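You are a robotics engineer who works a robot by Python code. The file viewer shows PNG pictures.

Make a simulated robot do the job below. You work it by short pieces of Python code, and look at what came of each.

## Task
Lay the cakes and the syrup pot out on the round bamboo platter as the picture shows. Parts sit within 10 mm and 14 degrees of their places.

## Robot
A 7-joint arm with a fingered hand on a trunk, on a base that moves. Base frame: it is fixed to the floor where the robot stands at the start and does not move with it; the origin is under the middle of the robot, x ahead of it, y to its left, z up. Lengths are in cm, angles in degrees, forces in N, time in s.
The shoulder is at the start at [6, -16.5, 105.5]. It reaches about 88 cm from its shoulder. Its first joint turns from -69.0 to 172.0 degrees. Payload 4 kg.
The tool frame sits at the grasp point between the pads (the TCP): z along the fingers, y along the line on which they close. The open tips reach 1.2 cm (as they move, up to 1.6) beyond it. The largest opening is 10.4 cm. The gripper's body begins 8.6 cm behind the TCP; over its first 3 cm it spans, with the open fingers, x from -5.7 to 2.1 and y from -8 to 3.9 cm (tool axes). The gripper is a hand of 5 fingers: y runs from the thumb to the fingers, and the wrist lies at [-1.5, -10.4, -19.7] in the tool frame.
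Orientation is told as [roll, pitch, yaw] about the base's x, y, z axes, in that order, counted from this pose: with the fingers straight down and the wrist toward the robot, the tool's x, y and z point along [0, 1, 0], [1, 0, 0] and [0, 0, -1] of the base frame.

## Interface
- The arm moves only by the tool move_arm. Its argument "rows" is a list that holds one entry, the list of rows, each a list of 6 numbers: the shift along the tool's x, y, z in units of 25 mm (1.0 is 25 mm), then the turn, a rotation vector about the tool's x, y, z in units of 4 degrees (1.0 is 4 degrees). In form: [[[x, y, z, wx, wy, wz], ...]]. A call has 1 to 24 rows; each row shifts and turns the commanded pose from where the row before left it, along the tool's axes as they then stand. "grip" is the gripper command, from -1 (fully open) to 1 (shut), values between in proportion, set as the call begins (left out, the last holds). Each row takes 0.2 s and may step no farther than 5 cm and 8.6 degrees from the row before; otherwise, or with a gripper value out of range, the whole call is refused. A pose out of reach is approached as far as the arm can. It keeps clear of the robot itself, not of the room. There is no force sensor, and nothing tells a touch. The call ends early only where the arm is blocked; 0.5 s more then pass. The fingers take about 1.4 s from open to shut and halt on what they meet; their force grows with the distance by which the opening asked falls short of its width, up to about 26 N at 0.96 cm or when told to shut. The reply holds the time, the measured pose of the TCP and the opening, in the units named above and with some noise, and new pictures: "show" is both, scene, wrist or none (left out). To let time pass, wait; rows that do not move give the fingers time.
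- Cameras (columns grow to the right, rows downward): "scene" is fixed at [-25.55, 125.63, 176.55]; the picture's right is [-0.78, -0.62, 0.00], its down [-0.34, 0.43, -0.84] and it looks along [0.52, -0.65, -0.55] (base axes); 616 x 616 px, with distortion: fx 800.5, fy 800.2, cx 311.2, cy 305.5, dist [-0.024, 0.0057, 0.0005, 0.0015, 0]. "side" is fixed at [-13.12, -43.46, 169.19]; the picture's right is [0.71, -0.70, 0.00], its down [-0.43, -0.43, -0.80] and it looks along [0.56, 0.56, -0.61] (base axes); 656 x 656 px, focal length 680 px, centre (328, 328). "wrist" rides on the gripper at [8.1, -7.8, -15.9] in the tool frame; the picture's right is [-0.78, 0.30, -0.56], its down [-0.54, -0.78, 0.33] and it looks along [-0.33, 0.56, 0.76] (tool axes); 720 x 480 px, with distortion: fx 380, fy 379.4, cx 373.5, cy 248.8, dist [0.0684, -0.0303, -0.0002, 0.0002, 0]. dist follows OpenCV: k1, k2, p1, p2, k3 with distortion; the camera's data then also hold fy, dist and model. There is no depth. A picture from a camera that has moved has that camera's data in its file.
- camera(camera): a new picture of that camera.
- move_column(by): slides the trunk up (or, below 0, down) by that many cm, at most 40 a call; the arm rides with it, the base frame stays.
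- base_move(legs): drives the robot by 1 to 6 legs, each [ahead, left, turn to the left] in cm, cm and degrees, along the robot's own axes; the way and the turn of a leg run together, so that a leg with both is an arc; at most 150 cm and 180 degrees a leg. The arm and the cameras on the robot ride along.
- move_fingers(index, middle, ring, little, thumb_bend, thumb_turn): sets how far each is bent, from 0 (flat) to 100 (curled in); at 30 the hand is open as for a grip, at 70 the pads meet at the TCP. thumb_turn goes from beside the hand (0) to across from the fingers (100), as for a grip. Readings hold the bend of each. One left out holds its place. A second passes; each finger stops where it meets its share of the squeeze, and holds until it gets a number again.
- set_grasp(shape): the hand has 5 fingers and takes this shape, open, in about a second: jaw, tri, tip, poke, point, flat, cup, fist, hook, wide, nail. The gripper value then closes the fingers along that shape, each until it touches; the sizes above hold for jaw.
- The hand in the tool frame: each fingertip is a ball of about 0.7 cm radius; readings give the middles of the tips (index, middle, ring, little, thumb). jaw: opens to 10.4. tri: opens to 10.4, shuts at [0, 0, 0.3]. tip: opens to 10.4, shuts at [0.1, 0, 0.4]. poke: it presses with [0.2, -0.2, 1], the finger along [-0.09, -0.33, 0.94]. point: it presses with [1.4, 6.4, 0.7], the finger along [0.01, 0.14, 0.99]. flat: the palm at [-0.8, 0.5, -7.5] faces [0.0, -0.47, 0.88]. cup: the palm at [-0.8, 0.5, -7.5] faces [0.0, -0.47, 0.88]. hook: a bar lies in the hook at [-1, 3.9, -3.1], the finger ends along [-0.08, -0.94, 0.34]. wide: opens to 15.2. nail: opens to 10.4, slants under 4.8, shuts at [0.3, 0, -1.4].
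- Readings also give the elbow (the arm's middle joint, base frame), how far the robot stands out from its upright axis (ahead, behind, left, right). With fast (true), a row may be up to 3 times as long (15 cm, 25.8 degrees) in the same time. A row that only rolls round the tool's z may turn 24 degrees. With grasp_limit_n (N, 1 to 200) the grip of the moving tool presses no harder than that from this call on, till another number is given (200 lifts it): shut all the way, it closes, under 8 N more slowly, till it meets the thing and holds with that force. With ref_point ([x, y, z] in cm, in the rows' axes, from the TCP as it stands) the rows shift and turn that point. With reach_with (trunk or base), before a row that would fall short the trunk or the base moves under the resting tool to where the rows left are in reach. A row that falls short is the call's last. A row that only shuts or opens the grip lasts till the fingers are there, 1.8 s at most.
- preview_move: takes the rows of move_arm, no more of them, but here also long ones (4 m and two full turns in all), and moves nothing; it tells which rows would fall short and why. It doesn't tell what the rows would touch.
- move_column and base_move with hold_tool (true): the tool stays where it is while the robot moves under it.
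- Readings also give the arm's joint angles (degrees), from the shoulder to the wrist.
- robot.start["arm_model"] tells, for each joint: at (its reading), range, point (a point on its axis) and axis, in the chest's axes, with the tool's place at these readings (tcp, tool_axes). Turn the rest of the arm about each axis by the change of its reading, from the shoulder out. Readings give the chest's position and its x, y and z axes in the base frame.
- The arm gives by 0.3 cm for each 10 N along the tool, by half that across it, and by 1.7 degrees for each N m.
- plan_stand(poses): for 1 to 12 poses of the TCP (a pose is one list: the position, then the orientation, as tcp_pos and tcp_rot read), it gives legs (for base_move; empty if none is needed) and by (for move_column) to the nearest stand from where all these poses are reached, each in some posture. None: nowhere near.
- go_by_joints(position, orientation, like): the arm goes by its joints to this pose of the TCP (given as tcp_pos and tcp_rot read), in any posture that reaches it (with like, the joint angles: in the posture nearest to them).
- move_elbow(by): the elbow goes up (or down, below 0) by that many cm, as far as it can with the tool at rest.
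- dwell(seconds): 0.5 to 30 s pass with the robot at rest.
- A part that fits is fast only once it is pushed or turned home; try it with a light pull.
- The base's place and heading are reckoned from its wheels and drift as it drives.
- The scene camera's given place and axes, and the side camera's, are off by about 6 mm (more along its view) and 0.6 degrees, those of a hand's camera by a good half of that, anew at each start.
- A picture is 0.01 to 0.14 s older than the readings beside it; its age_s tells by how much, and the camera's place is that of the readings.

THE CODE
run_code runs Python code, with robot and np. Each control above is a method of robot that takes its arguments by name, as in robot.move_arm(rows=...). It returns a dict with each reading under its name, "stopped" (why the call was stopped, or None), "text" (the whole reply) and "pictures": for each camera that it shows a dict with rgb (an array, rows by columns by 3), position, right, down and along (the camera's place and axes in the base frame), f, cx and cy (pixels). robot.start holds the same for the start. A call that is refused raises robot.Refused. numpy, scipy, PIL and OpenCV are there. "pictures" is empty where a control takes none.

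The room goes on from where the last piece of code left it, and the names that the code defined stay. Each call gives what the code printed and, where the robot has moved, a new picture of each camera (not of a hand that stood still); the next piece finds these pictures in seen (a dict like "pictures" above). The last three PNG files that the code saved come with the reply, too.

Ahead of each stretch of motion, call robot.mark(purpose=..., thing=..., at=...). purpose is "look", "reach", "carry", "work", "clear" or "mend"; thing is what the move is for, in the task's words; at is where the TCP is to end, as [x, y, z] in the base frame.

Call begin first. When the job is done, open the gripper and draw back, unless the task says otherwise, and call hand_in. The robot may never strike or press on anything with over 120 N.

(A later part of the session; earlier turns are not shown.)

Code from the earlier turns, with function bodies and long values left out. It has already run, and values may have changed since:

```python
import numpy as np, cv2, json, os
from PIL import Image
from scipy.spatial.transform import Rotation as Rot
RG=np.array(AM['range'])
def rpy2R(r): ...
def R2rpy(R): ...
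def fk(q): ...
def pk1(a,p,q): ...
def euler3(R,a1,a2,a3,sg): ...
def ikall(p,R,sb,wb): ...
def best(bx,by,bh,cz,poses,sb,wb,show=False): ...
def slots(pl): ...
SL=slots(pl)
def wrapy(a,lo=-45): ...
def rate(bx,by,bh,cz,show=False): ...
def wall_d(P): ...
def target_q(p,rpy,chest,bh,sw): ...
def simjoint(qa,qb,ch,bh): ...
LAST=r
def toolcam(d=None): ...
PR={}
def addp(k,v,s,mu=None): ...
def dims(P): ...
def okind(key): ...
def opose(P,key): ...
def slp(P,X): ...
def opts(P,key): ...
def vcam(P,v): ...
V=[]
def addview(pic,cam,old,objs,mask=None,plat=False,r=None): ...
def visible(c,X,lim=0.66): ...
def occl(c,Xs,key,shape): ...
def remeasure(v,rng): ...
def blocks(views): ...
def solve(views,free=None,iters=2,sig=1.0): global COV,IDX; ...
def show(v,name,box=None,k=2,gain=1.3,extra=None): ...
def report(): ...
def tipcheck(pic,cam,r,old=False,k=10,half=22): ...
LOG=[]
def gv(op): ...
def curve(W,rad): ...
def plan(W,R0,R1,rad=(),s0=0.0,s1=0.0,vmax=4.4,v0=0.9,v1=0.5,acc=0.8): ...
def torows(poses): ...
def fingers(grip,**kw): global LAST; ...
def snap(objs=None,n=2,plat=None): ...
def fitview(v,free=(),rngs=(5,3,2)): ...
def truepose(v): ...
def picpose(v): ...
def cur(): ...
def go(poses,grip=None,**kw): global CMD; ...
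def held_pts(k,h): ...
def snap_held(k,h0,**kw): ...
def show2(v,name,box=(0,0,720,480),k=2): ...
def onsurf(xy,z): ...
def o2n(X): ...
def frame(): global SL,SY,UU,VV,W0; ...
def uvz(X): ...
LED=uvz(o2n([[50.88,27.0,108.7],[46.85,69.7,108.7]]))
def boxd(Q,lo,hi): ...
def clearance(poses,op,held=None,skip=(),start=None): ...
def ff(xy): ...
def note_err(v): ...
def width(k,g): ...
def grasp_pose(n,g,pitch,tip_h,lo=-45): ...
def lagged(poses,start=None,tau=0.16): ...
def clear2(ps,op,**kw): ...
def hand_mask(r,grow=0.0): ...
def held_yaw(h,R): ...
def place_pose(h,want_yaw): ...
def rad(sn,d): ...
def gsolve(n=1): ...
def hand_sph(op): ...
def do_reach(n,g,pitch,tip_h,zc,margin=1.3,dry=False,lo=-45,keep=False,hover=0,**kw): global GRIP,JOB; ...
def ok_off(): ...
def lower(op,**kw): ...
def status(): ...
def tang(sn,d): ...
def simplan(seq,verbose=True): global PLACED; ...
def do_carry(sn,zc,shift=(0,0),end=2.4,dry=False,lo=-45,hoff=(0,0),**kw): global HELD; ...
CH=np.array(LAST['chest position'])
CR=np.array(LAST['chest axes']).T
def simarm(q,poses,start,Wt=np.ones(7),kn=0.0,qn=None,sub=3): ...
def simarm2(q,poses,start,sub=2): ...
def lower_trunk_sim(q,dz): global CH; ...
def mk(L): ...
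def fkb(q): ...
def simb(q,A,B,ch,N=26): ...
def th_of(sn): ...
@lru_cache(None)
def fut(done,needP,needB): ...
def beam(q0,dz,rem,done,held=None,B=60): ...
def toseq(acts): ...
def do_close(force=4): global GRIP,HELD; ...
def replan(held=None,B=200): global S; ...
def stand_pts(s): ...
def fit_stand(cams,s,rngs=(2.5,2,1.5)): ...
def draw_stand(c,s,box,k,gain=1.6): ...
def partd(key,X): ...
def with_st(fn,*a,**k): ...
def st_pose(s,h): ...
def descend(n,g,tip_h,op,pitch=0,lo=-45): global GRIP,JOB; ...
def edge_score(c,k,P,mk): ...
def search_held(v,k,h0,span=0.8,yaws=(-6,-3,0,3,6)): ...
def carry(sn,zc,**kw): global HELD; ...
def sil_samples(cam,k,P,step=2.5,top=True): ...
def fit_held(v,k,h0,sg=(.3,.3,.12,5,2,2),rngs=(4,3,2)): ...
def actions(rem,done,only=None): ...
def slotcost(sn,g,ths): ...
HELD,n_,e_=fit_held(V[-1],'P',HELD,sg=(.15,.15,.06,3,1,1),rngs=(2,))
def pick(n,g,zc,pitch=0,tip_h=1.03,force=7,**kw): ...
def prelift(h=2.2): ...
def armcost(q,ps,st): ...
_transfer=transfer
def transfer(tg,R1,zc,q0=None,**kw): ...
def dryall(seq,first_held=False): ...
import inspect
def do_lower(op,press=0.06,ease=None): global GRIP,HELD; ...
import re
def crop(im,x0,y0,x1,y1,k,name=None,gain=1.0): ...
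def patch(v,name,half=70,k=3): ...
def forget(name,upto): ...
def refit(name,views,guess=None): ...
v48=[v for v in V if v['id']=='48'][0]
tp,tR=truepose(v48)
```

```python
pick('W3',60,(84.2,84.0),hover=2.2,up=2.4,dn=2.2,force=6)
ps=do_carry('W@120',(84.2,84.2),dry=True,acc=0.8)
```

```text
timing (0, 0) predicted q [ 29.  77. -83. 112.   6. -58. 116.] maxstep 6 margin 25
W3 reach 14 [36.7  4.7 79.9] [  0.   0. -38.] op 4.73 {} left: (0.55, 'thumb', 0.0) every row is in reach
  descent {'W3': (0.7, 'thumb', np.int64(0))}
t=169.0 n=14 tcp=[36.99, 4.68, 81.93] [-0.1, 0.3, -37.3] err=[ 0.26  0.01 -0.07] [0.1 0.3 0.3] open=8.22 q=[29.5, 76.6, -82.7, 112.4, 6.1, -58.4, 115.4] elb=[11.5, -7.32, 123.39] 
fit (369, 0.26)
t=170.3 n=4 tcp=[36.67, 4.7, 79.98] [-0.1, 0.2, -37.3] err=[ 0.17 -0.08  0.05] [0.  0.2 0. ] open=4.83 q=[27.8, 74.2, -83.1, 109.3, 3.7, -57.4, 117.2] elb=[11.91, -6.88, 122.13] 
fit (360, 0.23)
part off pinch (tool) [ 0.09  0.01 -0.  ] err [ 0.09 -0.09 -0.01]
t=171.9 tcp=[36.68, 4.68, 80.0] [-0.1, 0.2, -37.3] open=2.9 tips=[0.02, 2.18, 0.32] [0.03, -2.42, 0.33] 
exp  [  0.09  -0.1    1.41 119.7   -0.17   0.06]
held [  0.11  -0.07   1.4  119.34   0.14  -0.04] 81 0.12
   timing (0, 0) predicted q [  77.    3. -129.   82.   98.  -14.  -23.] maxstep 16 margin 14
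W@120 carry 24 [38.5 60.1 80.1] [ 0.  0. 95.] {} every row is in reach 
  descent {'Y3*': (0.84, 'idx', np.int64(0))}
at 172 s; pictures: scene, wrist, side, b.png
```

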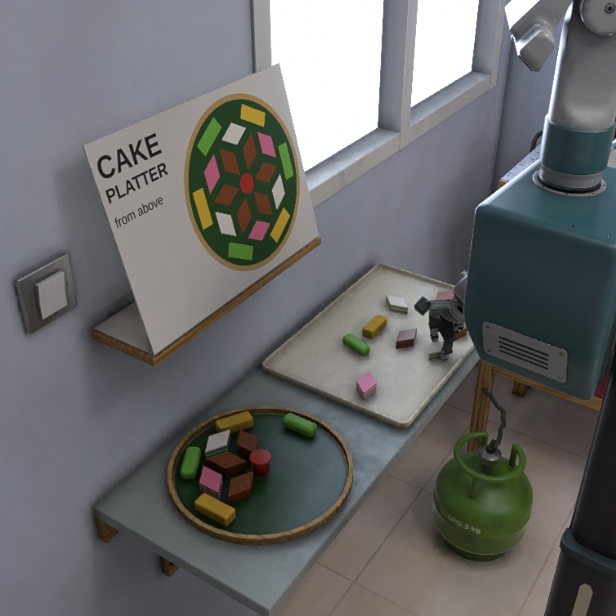

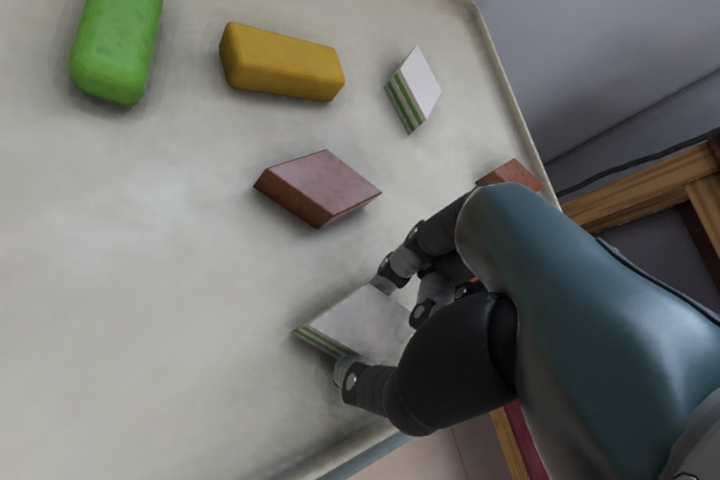

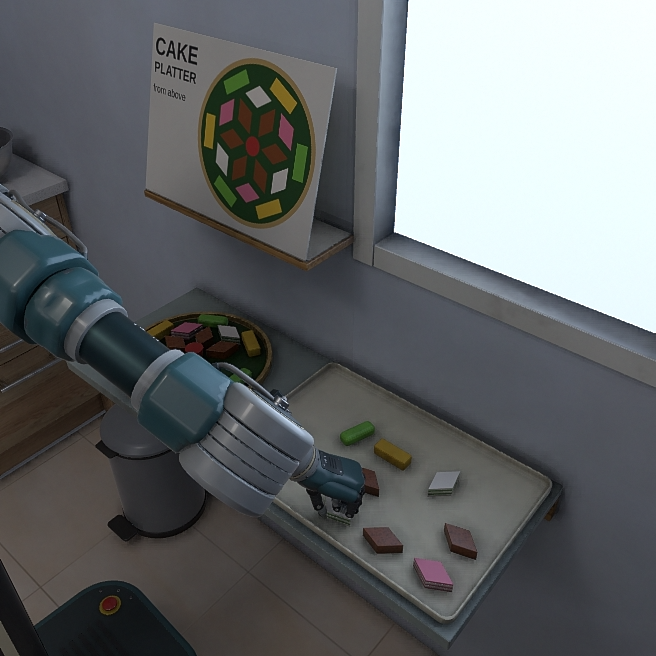

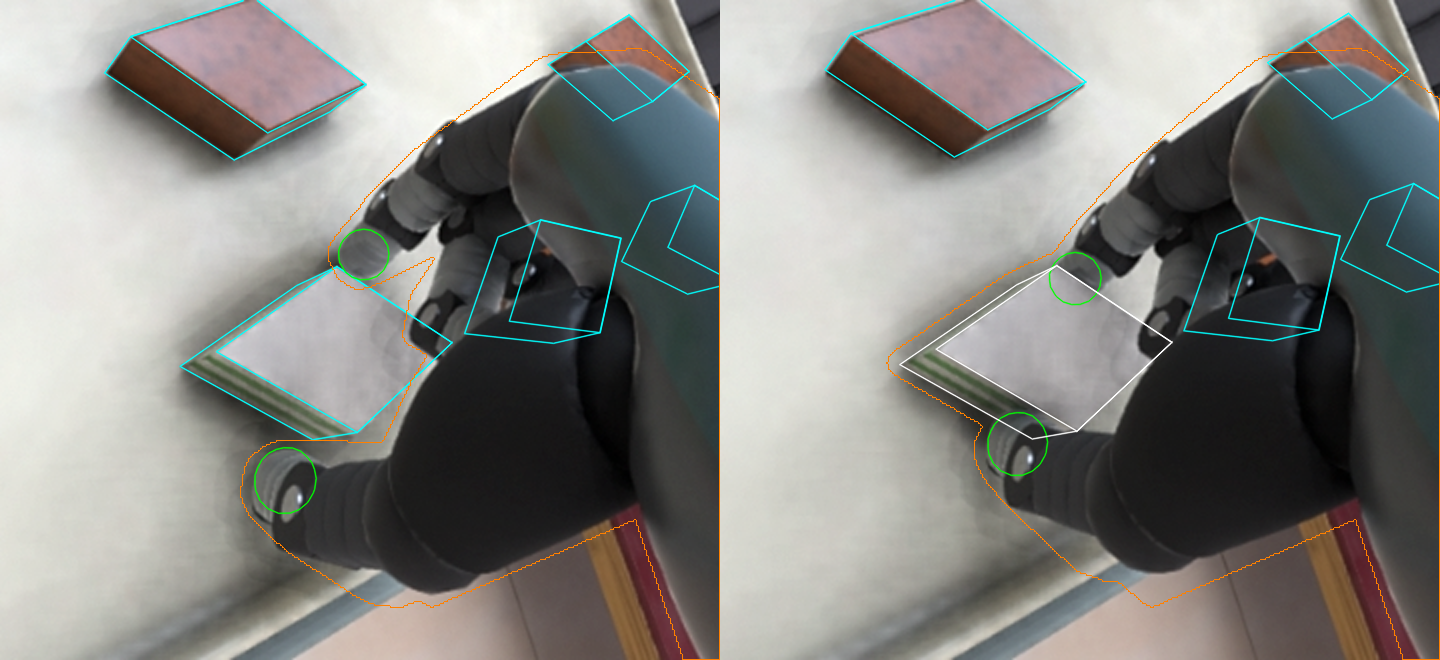

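```python
print(transfer.info[1].round(0))
print(robot.preview_move(rows=[torows(ps)])['text'])
for L_ in LOG: 
    if L_['poses'] and R2rpy(L_['poses'][-1][1])[2]>60: print(L_['r']['clock'],L_['r']['tcp_pos'],L_['r']['tcp_rot'],L_['r']['joint angles'],len(L_['poses']))
```

```text
[[  28.   75.  -83.  111.    4.  -58.  117.]
 [  29.   77.  -83.  113.    5.  -58.  116.]
 [  30.   78.  -82.  116.    6.  -59.  114.]
 [  30.   77.  -83.  119.    4.  -61.  111.]
 [  31.   74.  -83.  121.    2.  -61.  106.]
 [  31.   71.  -84.  122.    1.  -61.  102.]
 [  32.   69.  -85.  122.   -0.  -59.   96.]
 [  34.   67.  -86.  123.   -0.  -57.   91.]
 [  35.   65.  -88.  122.    1.  -55.   85.]
 [  37.   62.  -89.  122.    2.  -52.   79.]
 [  39.   60.  -91.  121.    4.  -50.   73.]
 [  42.   57.  -93.  120.    7.  -47.   66.]
 [  45.   55.  -95.  119.   11.  -45.   60.]
 [  49.   51.  -98.  117.   15.  -42.   53.]
 [  52.   48. -101.  115.   20.  -39.   47.]
 [  56.   43. -104.  112.   26.  -36.   40.]
 [  61.   38. -108.  109.   32.  -33.   34.]
 [  65.   32. -112.  105.   40.  -29.   27.]
 [  70.   25. -117.  101.   49.  -25.   20.]
 [  75.   17. -122.   96.   59.  -20.   13.]
 [  79.   10. -128.   91.   72.  -14.    5.]
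 [  82.    4. -133.   87.   87.  -10.   -7.]
 [  79.    3. -130.   84.   97.  -13.  -20.]
 [  77.    3. -129.   82.   98.  -14.  -23.]]
every row is in reach
fingertips at the last pose, as now bent (base frame): [[38.5, 62.2, 82.1], [39.6, 59.8, 87.8], [41.2, 59.7, 88.6], [42.3, 59.7, 89.1], [38.9, 57.7, 82.2]]
at 172 s; pictures: scene, wrist, side
```

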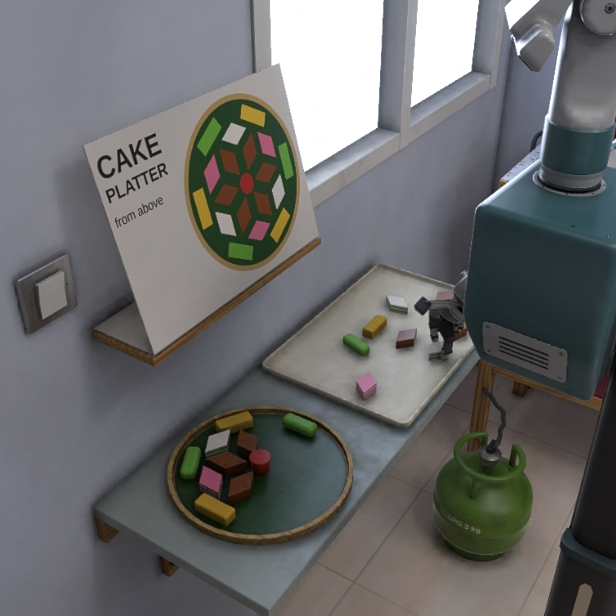

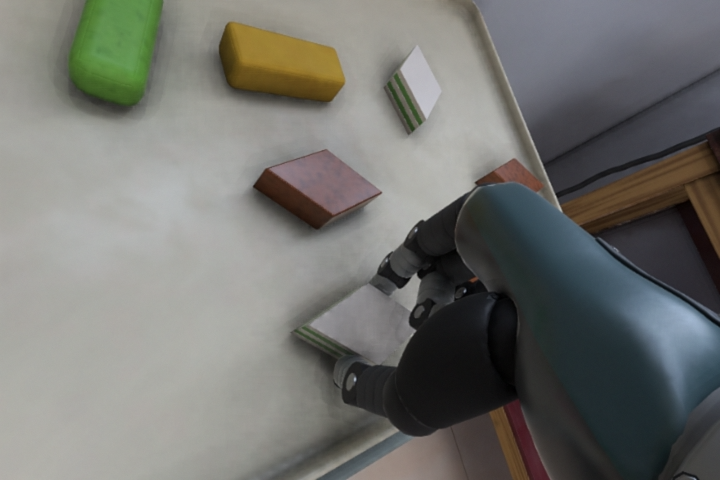

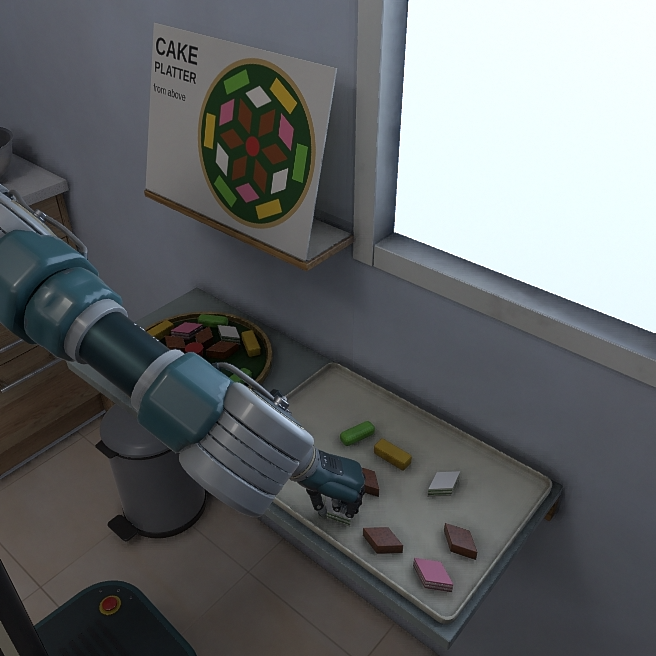

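```python
print(RG.T)
tg,R1=place_pose(HELD,JOB['pyaw']); q0=np.array(LAST['joint angles']); st=cur()
for via in (None,[42,32,84.5],[46,32,84.5],[33,32,84.5]):
  for s0,s1 in((2.3,0.6),(2.3,12),(2.3,22),(12,0.6),(22,0.6)):
    ps=_transfer(tg,R1,(84.2,84.2),end=2.4,via=via,s0=s0,s1=s1,acc=0.8)
    c,Q,dq,mg=armcost(q0,ps,st); print(via,s0,s1,len(ps),Q[-1].round(0),'j6max',Q[:,5].max().round(0),'dq',round(dq),'mg',round(mg))
```

```text
[[ -66.  -23. -147.    2. -164. -115. -172.]
 [ 170.  147.  147.  144.  164.  115.  172.]]
None 2.3 0.6 24 [  78.    3. -130.   82.   97.  -13.  -21.] j6max -10.0 dq 15 mg 14
None 2.3 12 26 [  87.   -8. -146.   82.   40.    4.   51.] j6max 6.0 dq 14 mg -2
None 2.3 22 28 [  87.   -7. -146.   82.   38.    4.   54.] j6max 11.0 dq 12 mg -10
None 12 0.6 26 [  71.    7. -120.   82.   87.  -21.  -20.] j6max -5.0 dq 21 mg 9
None 22 0.6 27 [  89.  -11. -150.   82.   70.    7.   26.] j6max 13.0 dq 19 mg -10
[42, 32, 84.5] 2.3 0.6 24 [  76.    4. -127.   82.   94.  -16.  -20.] j6max -13.0 dq 12 mg 18
[42, 32, 84.5] 2.3 12 26 [  87.   -7. -145.   82.   34.    4.   57.] j6max 18.0 dq 26 mg -16
[42, 32, 84.5] 2.3 22 28 [  87.   -7. -145.   82.   33.    4.   58.] j6max 21.0 dq 17 mg -18
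[42, 32, 84.5] 12 0.6 26 [  78.    2. -131.   82.   99.  -12.  -22.] j6max -8.0 dq 16 mg 13
[42, 32, 84.5] 22 0.6 27 [  83.  -46. -212.   95.  137.   43.    8.] j6max 74.0 dq 85 mg -73
[46, 32, 84.5] 2.3 0.6 24 [  74.    5. -124.   82.   91.  -17.  -20.] j6max -16.0 dq 10 mg 21
[46, 32, 84.5] 2.3 12 26 [  82.   -2. -138.   82.  118.   -6.  -34.] j6max 5.0 dq 49 mg -4
[46, 32, 84.5] 2.3 22 28 [  86.   -7. -145.   82.   26.    3.   64.] j6max 31.0 dq 42 mg -30
[46, 32, 84.5] 12 0.6 26 [  76.    4. -127.   82.   94.  -15.  -21.] j6max -12.0 dq 13 mg 17
[46, 32, 84.5] 22 0.6 27 [  78.    2. -131.   82.   99.  -12.  -22.] j6max -8.0 dq 23 mg 12
[33, 32, 84.5] 2.3 0.6 24 [  78.    2. -130.   82.   98.  -13.  -22.] j6max -10.0 dq 17 mg 15
[33, 32, 84.5] 2.3 12 26 [  87.   -8. -146.   82.   45.    4.   47.] j6max 5.0 dq 14 mg 0
[33, 32, 84.5] 2.3 22 28 [  87.   -8. -146.   82.   43.    4.   48.] j6max 5.0 dq 14 mg 0
[33, 32, 84.5] 12 0.6 26 [  51.    7. -184.   99.  191.  -39.  -93.] j6max 62.0 dq 210 mg -60
[33, 32, 84.5] 22 0.6 27 [  88.   -9. -148.   82.   60.    6.   34.] j6max 8.0 dq 14 mg -4
at 172 s; pictures: none, as the robot has not moved
```

```python
REST=[('Y2','Y@210',0),('G2','G@150',0),('P1','P@300',-60),('B6','B@150',60),('B4','B@270',-60),('P3','P@180',60),('B5','B@210',60),('W2','W@240',60)]
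def dryfrom(q,st,L):
    for n,sn,g,*lo in L:
        lo=lo[0] if lo else -45; lo1,lo2=lo if np.ndim(lo) else (lo,lo); s=SL[sn]
        for nm,(tg,R1) in [(n,grasp_pose(n,g,0,1.1,lo1)),(sn,(np.r_[s[:2],80.1],rpy2R([0,0,wrapy(s[3]+g,lo2)])))]:
            ps=transfer(tg,R1,84.3,q0=q,start=st,end=0); tm,Q,dq,mg=transfer.info; q=Q[-1]; st=(tg,R1); el=np.array([CR@fk(x)[2][3]+CH for x in Q])
            print(f'{nm:6s} yaw {R2rpy(R1)[2]:4.0f} n={len(ps)} {tm} q={q.round(0)} margin {mg:.0f} maxstep {dq:.0f} j6max {Q[:,5].max():.0f} elbow {el[-1].round(0)} maxx {el[:,0].max():.0f}')
tg,R1=place_pose(HELD,JOB['pyaw'])
for via in ([46,32,84.5],[49,34,84.5]):
    ps=_transfer(tg,R1,(84.2,84.2),end=0,via=via,acc=0.8); c,Q,dq,mg=armcost(q0,ps,st); print(via,len(ps),Q[-1].round(0),dq,mg,(CR@fk(Q[-1])[2][3]+CH).round(0))
    dryfrom(Q[-1],(tg,R1),REST)
```

```text
[46, 32, 84.5] 25 [  71.    4. -124.   78.   94.  -17.  -25.] 11.14164628648615 21.064840728213625 [ 37.  25. 120.]
Y2     yaw   95 n=19 (0, 0) q=[  57.   41.  -95.   28.  139.  -74. -125.] margin 22 maxstep 10 j6max -17 elbow [ 29.   5. 117.] maxx 38
Y@210  yaw  125 n=16 (0, 0) q=[  64.   27. -113.   91.  106.  -39.  -76.] margin 25 maxstep 11 j6max -39 elbow [ 34.  12. 118.] maxx 34
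G2     yaw  -13 n=24 (0, 0) q=[ 37.  57. -75.  92.  16. -47.  81.] margin 27 maxstep 15 j6max -16 elbow [ 19.  -2. 116.] maxx 34
G@150  yaw   65 n=18 (0, 0) q=[ 45.  18. -99.  99.  21. -45.  38.] margin 30 maxstep 5 j6max -45 elbow [ 29.  17. 108.] maxx 30
P1     yaw   57 n=15 (0, 0) q=[  70.   58. -124.   98.   64.   -5.    1.] margin 22 maxstep 8 j6max -5 elbow [ 24.  -2. 124.] maxx 30
P@300  yaw  -25 n=19 (0.45, 0) q=[ 37.  14. -77.  85.   3. -87.  98.] margin 21 maxstep 13 j6max -6 elbow [ 26.  19. 105.] maxx 27
B6     yaw  -37 n=20 (0, 0) q=[ 28.  72. -68.  73.  30. -28.  83.] margin 23 maxstep 7 j6max -28 elbow [ 13.  -7. 121.] maxx 27
B@150  yaw   35 n=22 (0, 0) q=[ 35.  18. -86.  97.   6. -60.  57.] margin 27 maxstep 6 j6max -29 elbow [ 25.  17. 105.] maxx 26
B4     yaw   23 n=18 (0, 0) q=[  52.   73. -103.   88.   64.   -4.   14.] margin 29 maxstep 11 j6max -4 elbow [ 16.  -7. 124.] maxx 26
B@270  yaw   35 n=16 (0, 0) q=[ 40.  29. -85.  97.  15. -50.  52.] margin 34 maxstep 13 j6max -5 elbow [ 26.  11. 108.] maxx 26
P3     yaw  -25 n=20 (0, 0) q=[ 18.  82. -72.  81.   6. -15. 103.] margin 28 maxstep 6 j6max -15 elbow [  9.  -8. 126.] maxx 26
P@180  yaw  -25 n=21 (0, 0) q=[  25.    7.  -83.   95.  -10. -102.  105.] margin 7 maxstep 9 j6max -15 elbow [ 20.  23. 101.] maxx 21
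B5     yaw  -13 n=19 (0, 0) q=[ 20.  82. -75.  94.  -7. -20. 106.] margin 7 maxstep 10 j6max -20 elbow [  9.  -8. 126.] maxx 21
B@210  yaw   95 n=22 (0, 0) q=[  66.   24. -115.   89.   88.  -23.  -35.] margin 30 maxstep 10 j6max -21 elbow [ 35.  14. 118.] maxx 35
W2     yaw   48 n=19 (0, 0) q=[  50.   52.  -85.   30.  148.  -53. -100.] margin 16 maxstep 10 j6max -23 elbow [ 24.  -0. 117.] maxx 35
W@240  yaw   35 n=18 (0, 0) q=[ 1617.   528.  -212. -2775.  -172.   419.  1261.] margin -2777 maxstep 2622 j6max 1034 elbow [ 6. 19. 98.] maxx 34
[49, 34, 84.5] 26 [  70.    5. -122.   78.   92.  -18.  -25.] 9.193596720594712 23.789902823066512 [ 37.  24. 119.]
Y2     yaw   95 n=19 (0, 0) q=[  57.   41.  -94.   28.  138.  -74. -125.] margin 24 maxstep 10 j6max -19 elbow [ 29.   5. 117.] maxx 38
Y@210  yaw  125 n=16 (0, 0) q=[  64.   27. -112.   91.  105.  -40.  -76.] margin 26 maxstep 11 j6max -40 elbow [ 34.  12. 117.] maxx 34
G2     yaw  -13 n=24 (0, 0) q=[ 36.  57. -74.  92.  16. -47.  80.] margin 29 maxstep 14 j6max -17 elbow [ 19.  -2. 116.] maxx 34
G@150  yaw   65 n=18 (0, 0) q=[ 44.  18. -99.  99.  21. -46.  37.] margin 30 maxstep 5 j6max -46 elbow [ 29.  17. 108.] maxx 30
P1     yaw   57 n=15 (0, 0) q=[  69.   58. -124.   98.   65.   -6.   -1.] margin 23 maxstep 9 j6max -6 elbow [ 24.  -2. 124.] maxx 30
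P@300  yaw  -25 n=19 (0.45, 0) q=[ 37.  14. -77.  85.   2. -87.  98.] margin 22 maxstep 13 j6max -7 elbow [ 26.  19. 105.] maxx 27
B6     yaw  -37 n=20 (0, 0) q=[ 27.  72. -68.  73.  30. -28.  82.] margin 23 maxstep 7 j6max -28 elbow [ 13.  -7. 121.] maxx 27
B@150  yaw   35 n=22 (0, 0) q=[ 35.  18. -86.  97.   6. -60.  57.] margin 27 maxstep 6 j6max -29 elbow [ 25.  17. 105.] maxx 26
B4     yaw   23 n=18 (0, 0) q=[  52.   73. -102.   88.   64.   -4.   13.] margin 29 maxstep 11 j6max -4 elbow [ 16.  -7. 124.] maxx 26
B@270  yaw   35 n=16 (0, 0) q=[ 39.  29. -84.  97.  15. -50.  51.] margin 34 maxstep 13 j6max -5 elbow [ 26.  11. 108.] maxx 26
P3     yaw  -25 n=20 (0, 0) q=[ 18.  82. -71.  81.   6. -15. 103.] margin 28 maxstep 6 j6max -15 elbow [  9.  -8. 126.] maxx 26
P@180  yaw  -25 n=21 (0, 0) q=[  24.    7.  -82.   95.  -11. -102.  105.] margin 7 maxstep 9 j6max -15 elbow [ 20.  23. 101.] maxx 21
B5     yaw  -13 n=19 (0, 0) q=[ 19.  82. -75.  94.  -6. -20. 106.] margin 7 maxstep 10 j6max -20 elbow [  9.  -8. 126.] maxx 21
B@210  yaw   95 n=22 (0, 0) q=[  65.   24. -114.   89.   88.  -23.  -35.] margin 30 maxstep 10 j6max -21 elbow [ 34.  13. 118.] maxx 35
W2     yaw   48 n=19 (0, 0) q=[  50.   52.  -84.   30.  147.  -53. -100.] margin 17 maxstep 10 j6max -24 elbow [ 24.  -0. 117.] maxx 35
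W@240  yaw   35 n=18 (0, 0) q=[ 33.  35. -82. 105.   9. -52.  52.] margin 11 maxstep 51 j6max -3 elbow [ 22.   8. 108.] maxx 24
at 172 s; pictures: none, as the robot has not moved
```

```python
carry('W@120',(84.2,84.2),via=[46.5,32,84.8])
```

```text
timing (0, 0) predicted q [  73.    6. -123.   82.   91.  -19.  -21.] maxstep 10 margin 23
W@120 carry 24 [38.5 60.1 80.1] [ 0.  0. 95.] {} every row is in reach 
  descent {'Y3*': (0.84, 'idx', np.int64(0))}
t=177.8 n=24 tcp=[38.73, 59.91, 82.47] [0.0, -0.3, 95.3] err=[ 0.03 -0.2   0.03] [ 0.3  0.  -0. ] open=2.88 q=[69.0, 8.6, -116.4, 82.8, 83.8, -23.5, -20.0] elb=[36.92, 22.47, 118.81] 
held [  0.11  -0.11   1.36 120.12  -0.13  -0.01] 70 0.07
fit (134, 0.26)
err [-0.16 -0.19  0.11] slip [ 0.   -0.03 -0.04  0.78 -0.26  0.04]
at 178 s; pictures: scene, wrist, side, a.png
```

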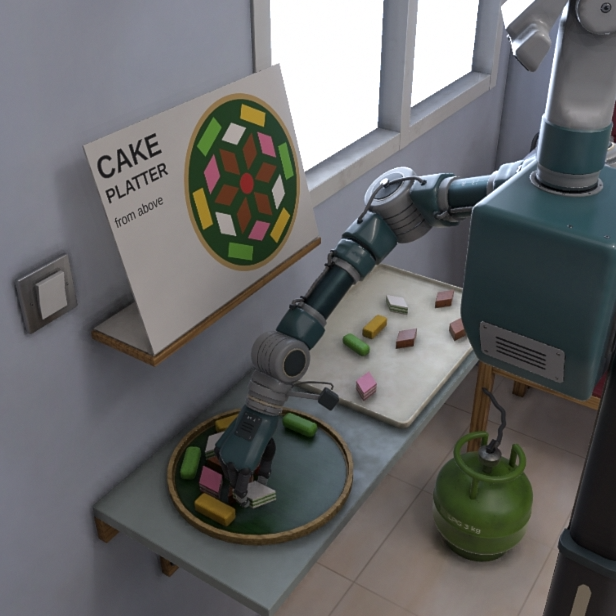

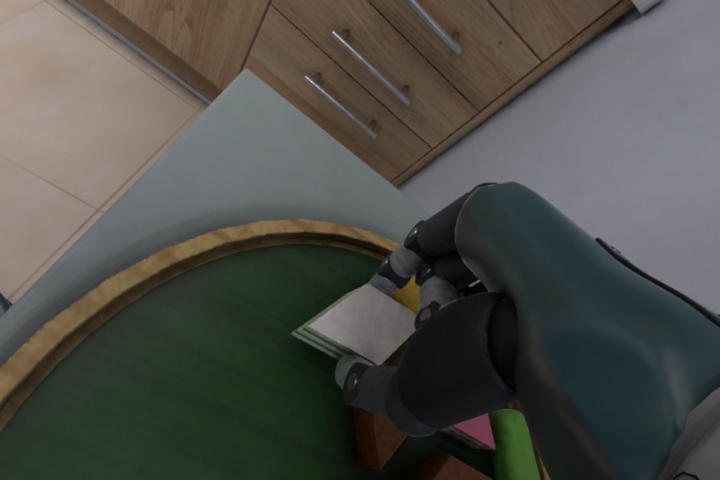

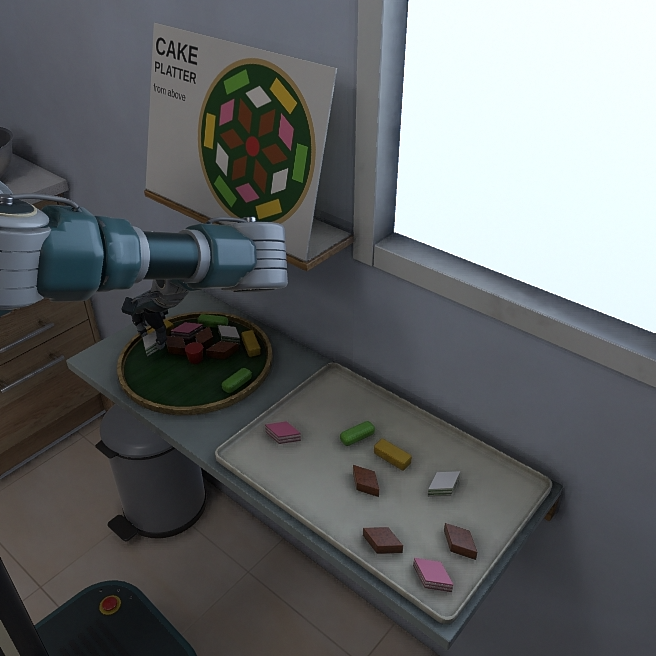

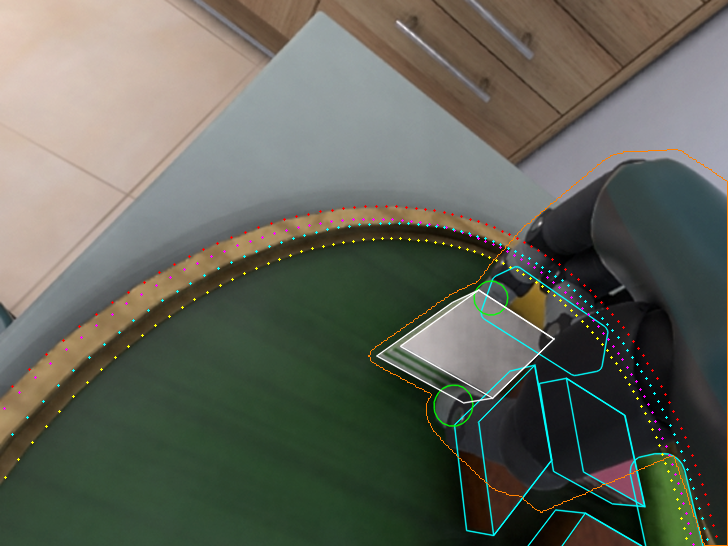

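```python
tg,R1=place_pose(HELD,JOB['pyaw'])
cs={op_:clearance([(tg,R1)],op_,start=(tg+[0,0,2.5],R1)) for op_ in (4.73,6,7,7.9,8.3)}; print(cs)
ok_=min([c[0] for c_ in cs.values() for c in c_.values()]+[1])>0.4
lower(7.9 if ok_ else 4.73); gsolve(); status()
```

```text
{4.73: {'Y3*': (0.7, 'idx', np.int64(0))}, 6: {'Y3*': (0.69, 'idx', np.int64(0))}, 7: {'Y3*': (0.68, 'idx', np.int64(0))}, 7.9: {'Y3*': (0.68, 'idx', np.int64(0))}, 8.3: {'rim': (0.8, 'idx', np.int64(0)), 'Y3*': (0.68, 'idx', np.int64(0))}}
lower [-0.01  0.17 -2.55] turn -0.7 {'Y3*': (0.66, 'idx', np.int64(0))}
t=179.1 n=5 tcp=[38.74, 60.24, 80.03] [-0.2, 0.0, 94.8] err=[ 0.05 -0.03  0.14] [ 0.  -0.2  0.2] open=2.88 q=[65.8, 7.1, -116.5, 78.5, 84.1, -22.5, -22.5] elb=[36.04, 23.37, 117.09] 
t=181.0 tcp=[38.67, 60.14, 79.81] [-0.2, 0.1, 94.8] open=8.06 tips=[-0.03, 4.55, 0.4] [-0.06, -4.82, 0.28] 
fit (161, 0.16)
W3 placed: off slot [0.02 0.06] deg 0.0
Pot* Pot     off [-0.02  0.  ] = 0.02 cm, 0.0 deg
Y1*  Y@330   off [-0.21  0.13] = 0.25 cm, -0.1 deg
G1*  G@30    off [-0.13  0.04] = 0.14 cm, -0.2 deg
B1*  B@330   off [ 0.03 -0.01] = 0.03 cm, -0.8 deg
W1*  W@0     off [ 0.32 -0.06] = 0.32 cm, -0.0 deg
B3*  B@30    off [0.07 0.01] = 0.07 cm, -1.4 deg
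P4*  P@60    off [-0.04 -0.02] = 0.04 cm, 0.2 deg
B2*  B@90    off [-0.29  0.12] = 0.31 cm, 1.3 deg
Y3*  Y@90    off [ 0.21 -0.03] = 0.21 cm, 0.4 deg
G3*  G@270   off [ 0.   -0.08] = 0.08 cm, 1.4 deg
W3*  W@120   off [0.02 0.06] = 0.07 cm, 0.0 deg
at 181 s; pictures: scene, wrist, side, a.png
```

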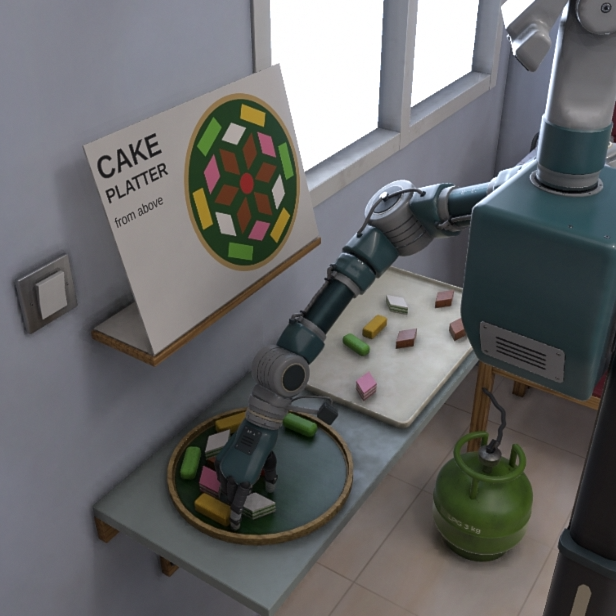

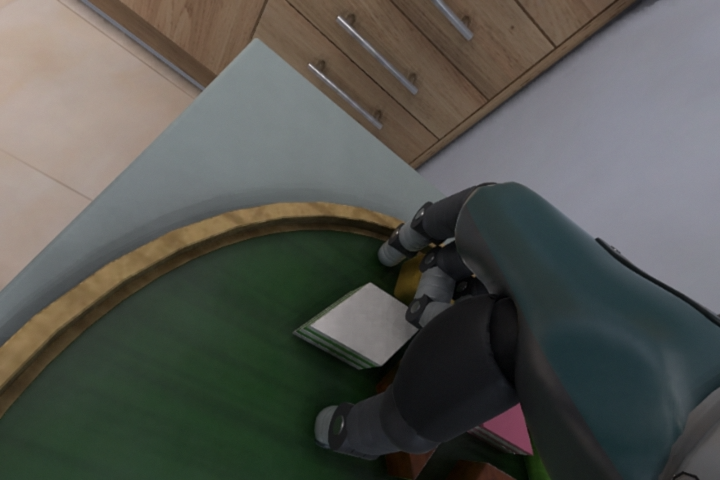

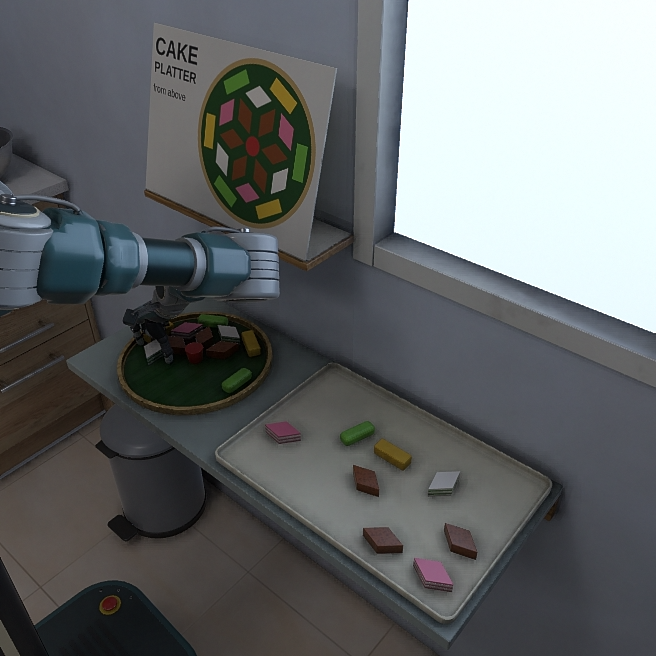

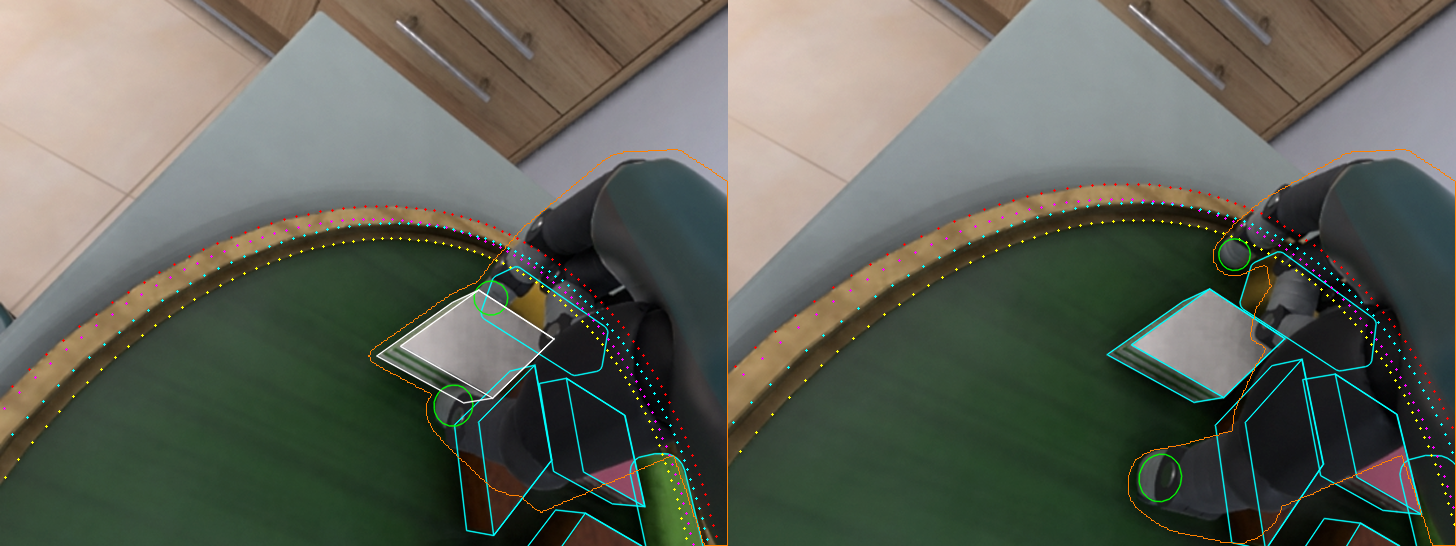

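```python
ps=do_reach('Y2',0,0,1.1,(85,84.0),dry=True,hover=2.4,up=2.4,dn=2.4)
print(transfer.info[1][::3].round(0))
```

```text
timing (0, 0) predicted q [  59.   46.  -92.   37.  135.  -73. -121.] maxstep 10 margin 29
Y2 reach 18 [51.8  6.2 80. ] [ 0.  0. 95.] op 7.9 {'ledge': (0.69, 'wrist', 8.0), 'rim': (0.88, 'idx', 0.0), 'Y3*': (0.52, 'idx', 0.0)} left: None every row is in reach
  descent {'G2': (0.71, 'idx', np.int64(0)), 'Y2': (0.71, 'thumb', np.int64(0))}
[[  67.    7. -116.   79.   85.  -23.  -22.]
 [  72.   15. -116.   89.   86.  -25.  -22.]
 [  70.   34. -111.   92.  103.  -30.  -51.]
 [  65.   48. -102.   86.  117.  -41.  -79.]
 [  62.   53.  -96.   68.  128.  -56. -101.]
 [  60.   50.  -93.   47.  133.  -69. -115.]]
at 181 s; pictures: scene, wrist, side
```

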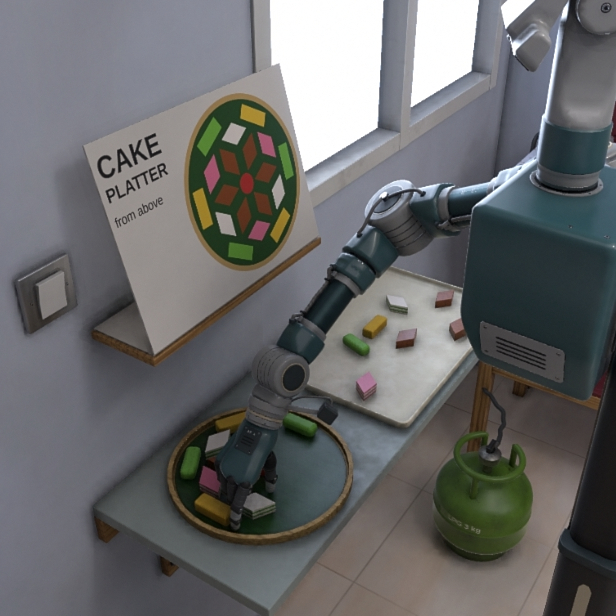

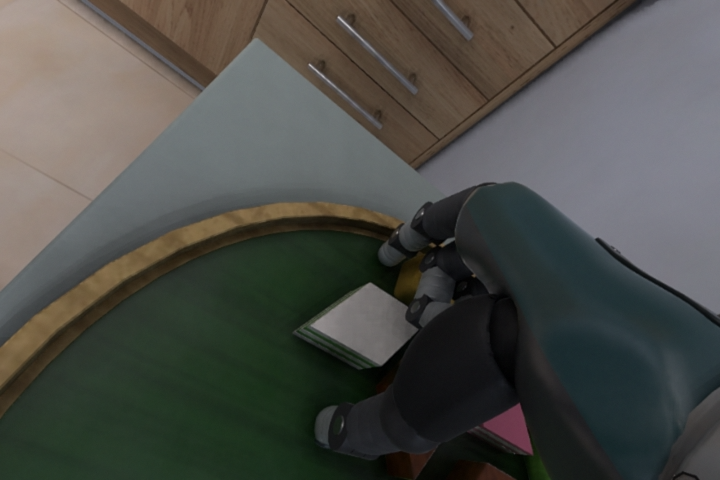

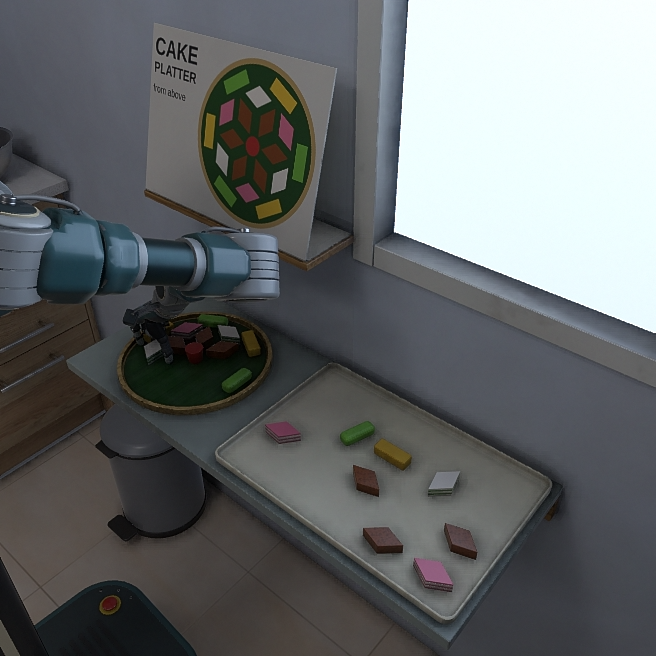

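```python
print(LED)
def armclear(Q):
    X=[]
    for q in Q:
        pp,RR,ps_,ax=fk(q); e=CR@ps_[3]+CH; w=CR@ps_[5]+CH
        X+=[e*(1-t)+w*t for t in np.linspace(0,1,8)]
    X=np.array(X); U=uvz(X); d=boxd(U,[LED[:,0].min(),LED[0,1],108.7],[1,LED[1,1],145])-6.0
    return 'arm-ledge',round(float(d.min()),1),int(np.argmin(d)//8),'arm-wall',round(float((-U[:,0]).min()-6),1)
for via in (None,[40,30,84.5],[41,26,84.5]):
    ps=do_reach('Y2',0,0,1.1,(84.6,84.0),dry=True,hover=2.4,up=2.4,dn=2.4,via=via); print(armclear(transfer.info[1]))
```

```text
[[-12.89116013  45.23978327 108.7       ]
 [-13.07199118  88.12915492 108.7       ]]
   timing (0, 0) predicted q [  59.   46.  -92.   37.  135.  -73. -121.] maxstep 10 margin 29
Y2 reach 18 [51.8  6.2 80. ] [ 0.  0. 95.] op 7.9 {'ledge': (0.86, 'wrist', 8.0), 'rim': (0.88, 'idx', 0.0), 'Y3*': (0.52, 'idx', 0.0)} left: None every row is in reach
  descent {'G2': (0.71, 'idx', np.int64(0)), 'Y2': (0.71, 'thumb', np.int64(0))}
('arm-ledge', 0.2, 8, 'arm-wall', 6.2)
   timing (0, 0) predicted q [  60.   46.  -95.   37.  137.  -72. -121.] maxstep 11 margin 27
Y2 reach 18 [51.8  6.2 80. ] [ 0.  0. 95.] op 7.9 {'rim': (0.88, 'idx', 0.0), 'Y3*': (0.52, 'idx', 0.0)} left: None every row is in reach
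  descent {'G2': (0.71, 'idx', np.int64(0)), 'Y2': (0.71, 'thumb', np.int64(0))}
('arm-ledge', 3.1, 2, 'arm-wall', 6.2)
   timing (0, 0) predicted q [  60.   46.  -95.   37.  137.  -72. -121.] maxstep 11 margin 27
Y2 reach 18 [51.8  6.2 80. ] [ 0.  0. 95.] op 7.9 {'rim': (0.88, 'idx', 0.0), 'Y3*': (0.52, 'idx', 0.0)} left: None every row is in reach
  descent {'G2': (0.71, 'idx', np.int64(0)), 'Y2': (0.71, 'thumb', np.int64(0))}
('arm-ledge', 3.0, 3, 'arm-wall', 6.2)
at 181 s; pictures: scene, wrist, side
```

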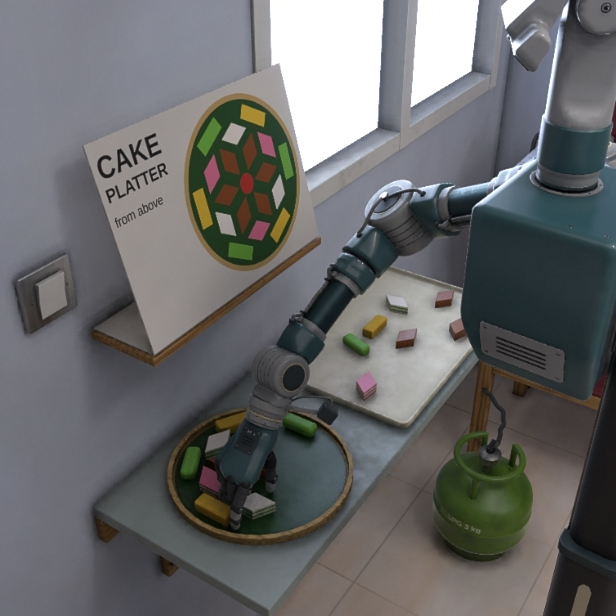

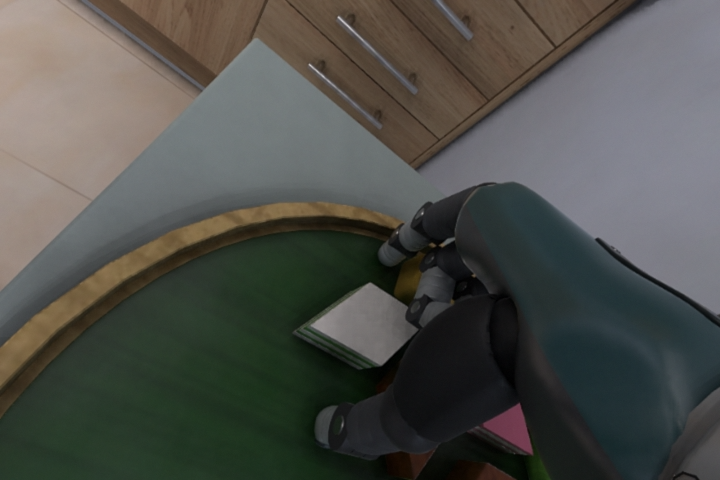

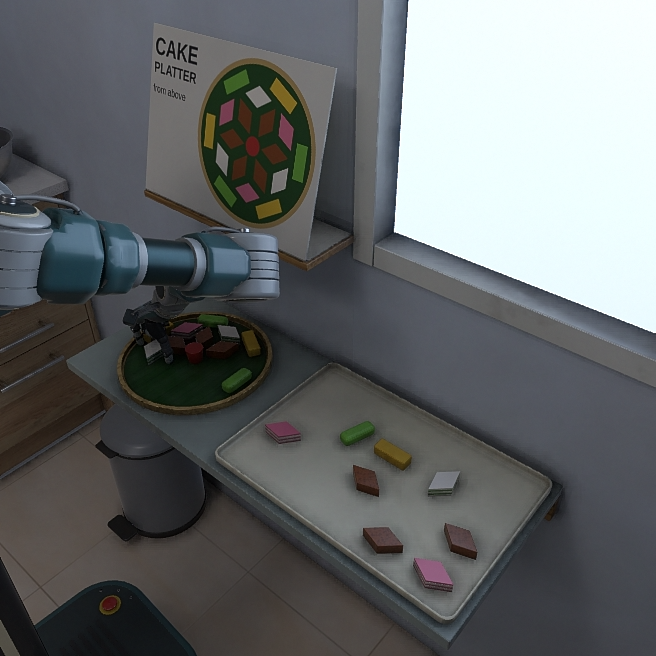

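```python
_tr=transfer
def transfer(tg,R1,zc,q0=None,**kw):
    st=kw.get('start') or cur(); q=np.array(LAST['joint angles']) if q0 is None else q0; L=np.linalg.norm((tg-st[0])[:2]); best=None
    ang=np.degrees(Rot.from_matrix(st[1].T@R1).magnitude())
    for a,b in([(0,0)] if ang<25 else [(0,0),(.25,0),(.45,0),(.6,0),(0,.25),(0,.45),(0,.6)]):
        k2=dict(kw)
        if a: k2['s0']=3+a*L
        if b: k2['s1']=3+b*L
        ps=_transfer(tg,R1,zc,**k2); c,Q,dq,mg=armcost(q,ps,st)
        if best is None or c<best[0]-0.2: best=(c,ps,(a,b),Q,dq,mg)
    transfer.info=best[2:]
    if q0 is None: print('   timing',best[2],'predicted q',best[3][-1].round(0),'maxstep',round(best[4]),'margin',round(best[5]),'j6max',round(best[3][:,5].max()),armclear(best[3]))
    return best[1]
pick('Y2',0,(84.6,84.0),tip_h=1.1,hover=2.4,up=2.4,dn=2.4,via=[39.5,30,84.5],force=5.5)
ps=do_carry('Y@210',(84.3,84.0),dry=True,acc=0.8)
```

```text
timing (0, 0) predicted q [  60.   46.  -95.   37.  138.  -72. -121.] maxstep 11 margin 26 j6max -23 ('arm-ledge', 3.1, 2, 'arm-wall', 6.2)
Y2 reach 18 [51.8  6.2 80. ] [ 0.  0. 95.] op 7.9 {'rim': (0.88, 'idx', 0.0), 'Y3*': (0.52, 'idx', 0.0)} left: None every row is in reach
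  descent {'G2': (0.71, 'idx', np.int64(0)), 'Y2': (0.71, 'thumb', np.int64(0))}
t=185.1 n=18 tcp=[51.77, 6.35, 82.08] [-0.1, -0.1, 94.8] err=[ 0.02  0.19 -0.25] [ 0.1 -0.1  0.1] open=8.06 q=[58.6, 46.9, -92.6, 38.7, 135.2, -71.4, -120.3] elb=[27.58, 2.38, 118.98] 
fit (302, 0.23)
t=186.4 n=4 tcp=[52.15, 6.12, 80.12] [-0.2, -0.2, 94.8] err=[ 0.28 -0.07 -0.12] [ 0.2 -0.2  0.2] open=8.06 q=[56.5, 41.9, -91.1, 29.1, 135.8, -73.8, -124.5] elb=[28.54, 4.36, 117.34] 
fit (276, 0.18)
part off pinch (tool) [0.18 0.13 0.08] err [ 0.12 -0.19 -0.15]
t=188.6 tcp=[51.95, 6.12, 80.21] [-0.1, -0.2, 94.7] open=6.27 tips=[-0.09, 3.68, 0.47] [-0.02, -3.91, 0.27] 
exp  [ 0.18 -0.11  1.56 -0.11  0.31 -0.04]
held [ 0.16 -0.04  1.55 -0.11  0.5   0.27] 112 0.19
   timing (0, 0) predicted q [  64.   28. -109.   94.  102.  -43.  -72.] maxstep 9 margin 29 j6max -43 ('arm-ledge', 1.3, 9, 'arm-wall', 6.1)
Y@210 carry 16 [33.8 45.8 80.3] [  0.   0. 125.] {'ledge': (2.07, 'wrist', 9.0)} every row is in reach 
  descent {}
at 189 s; pictures: scene, wrist, side, b.png
```

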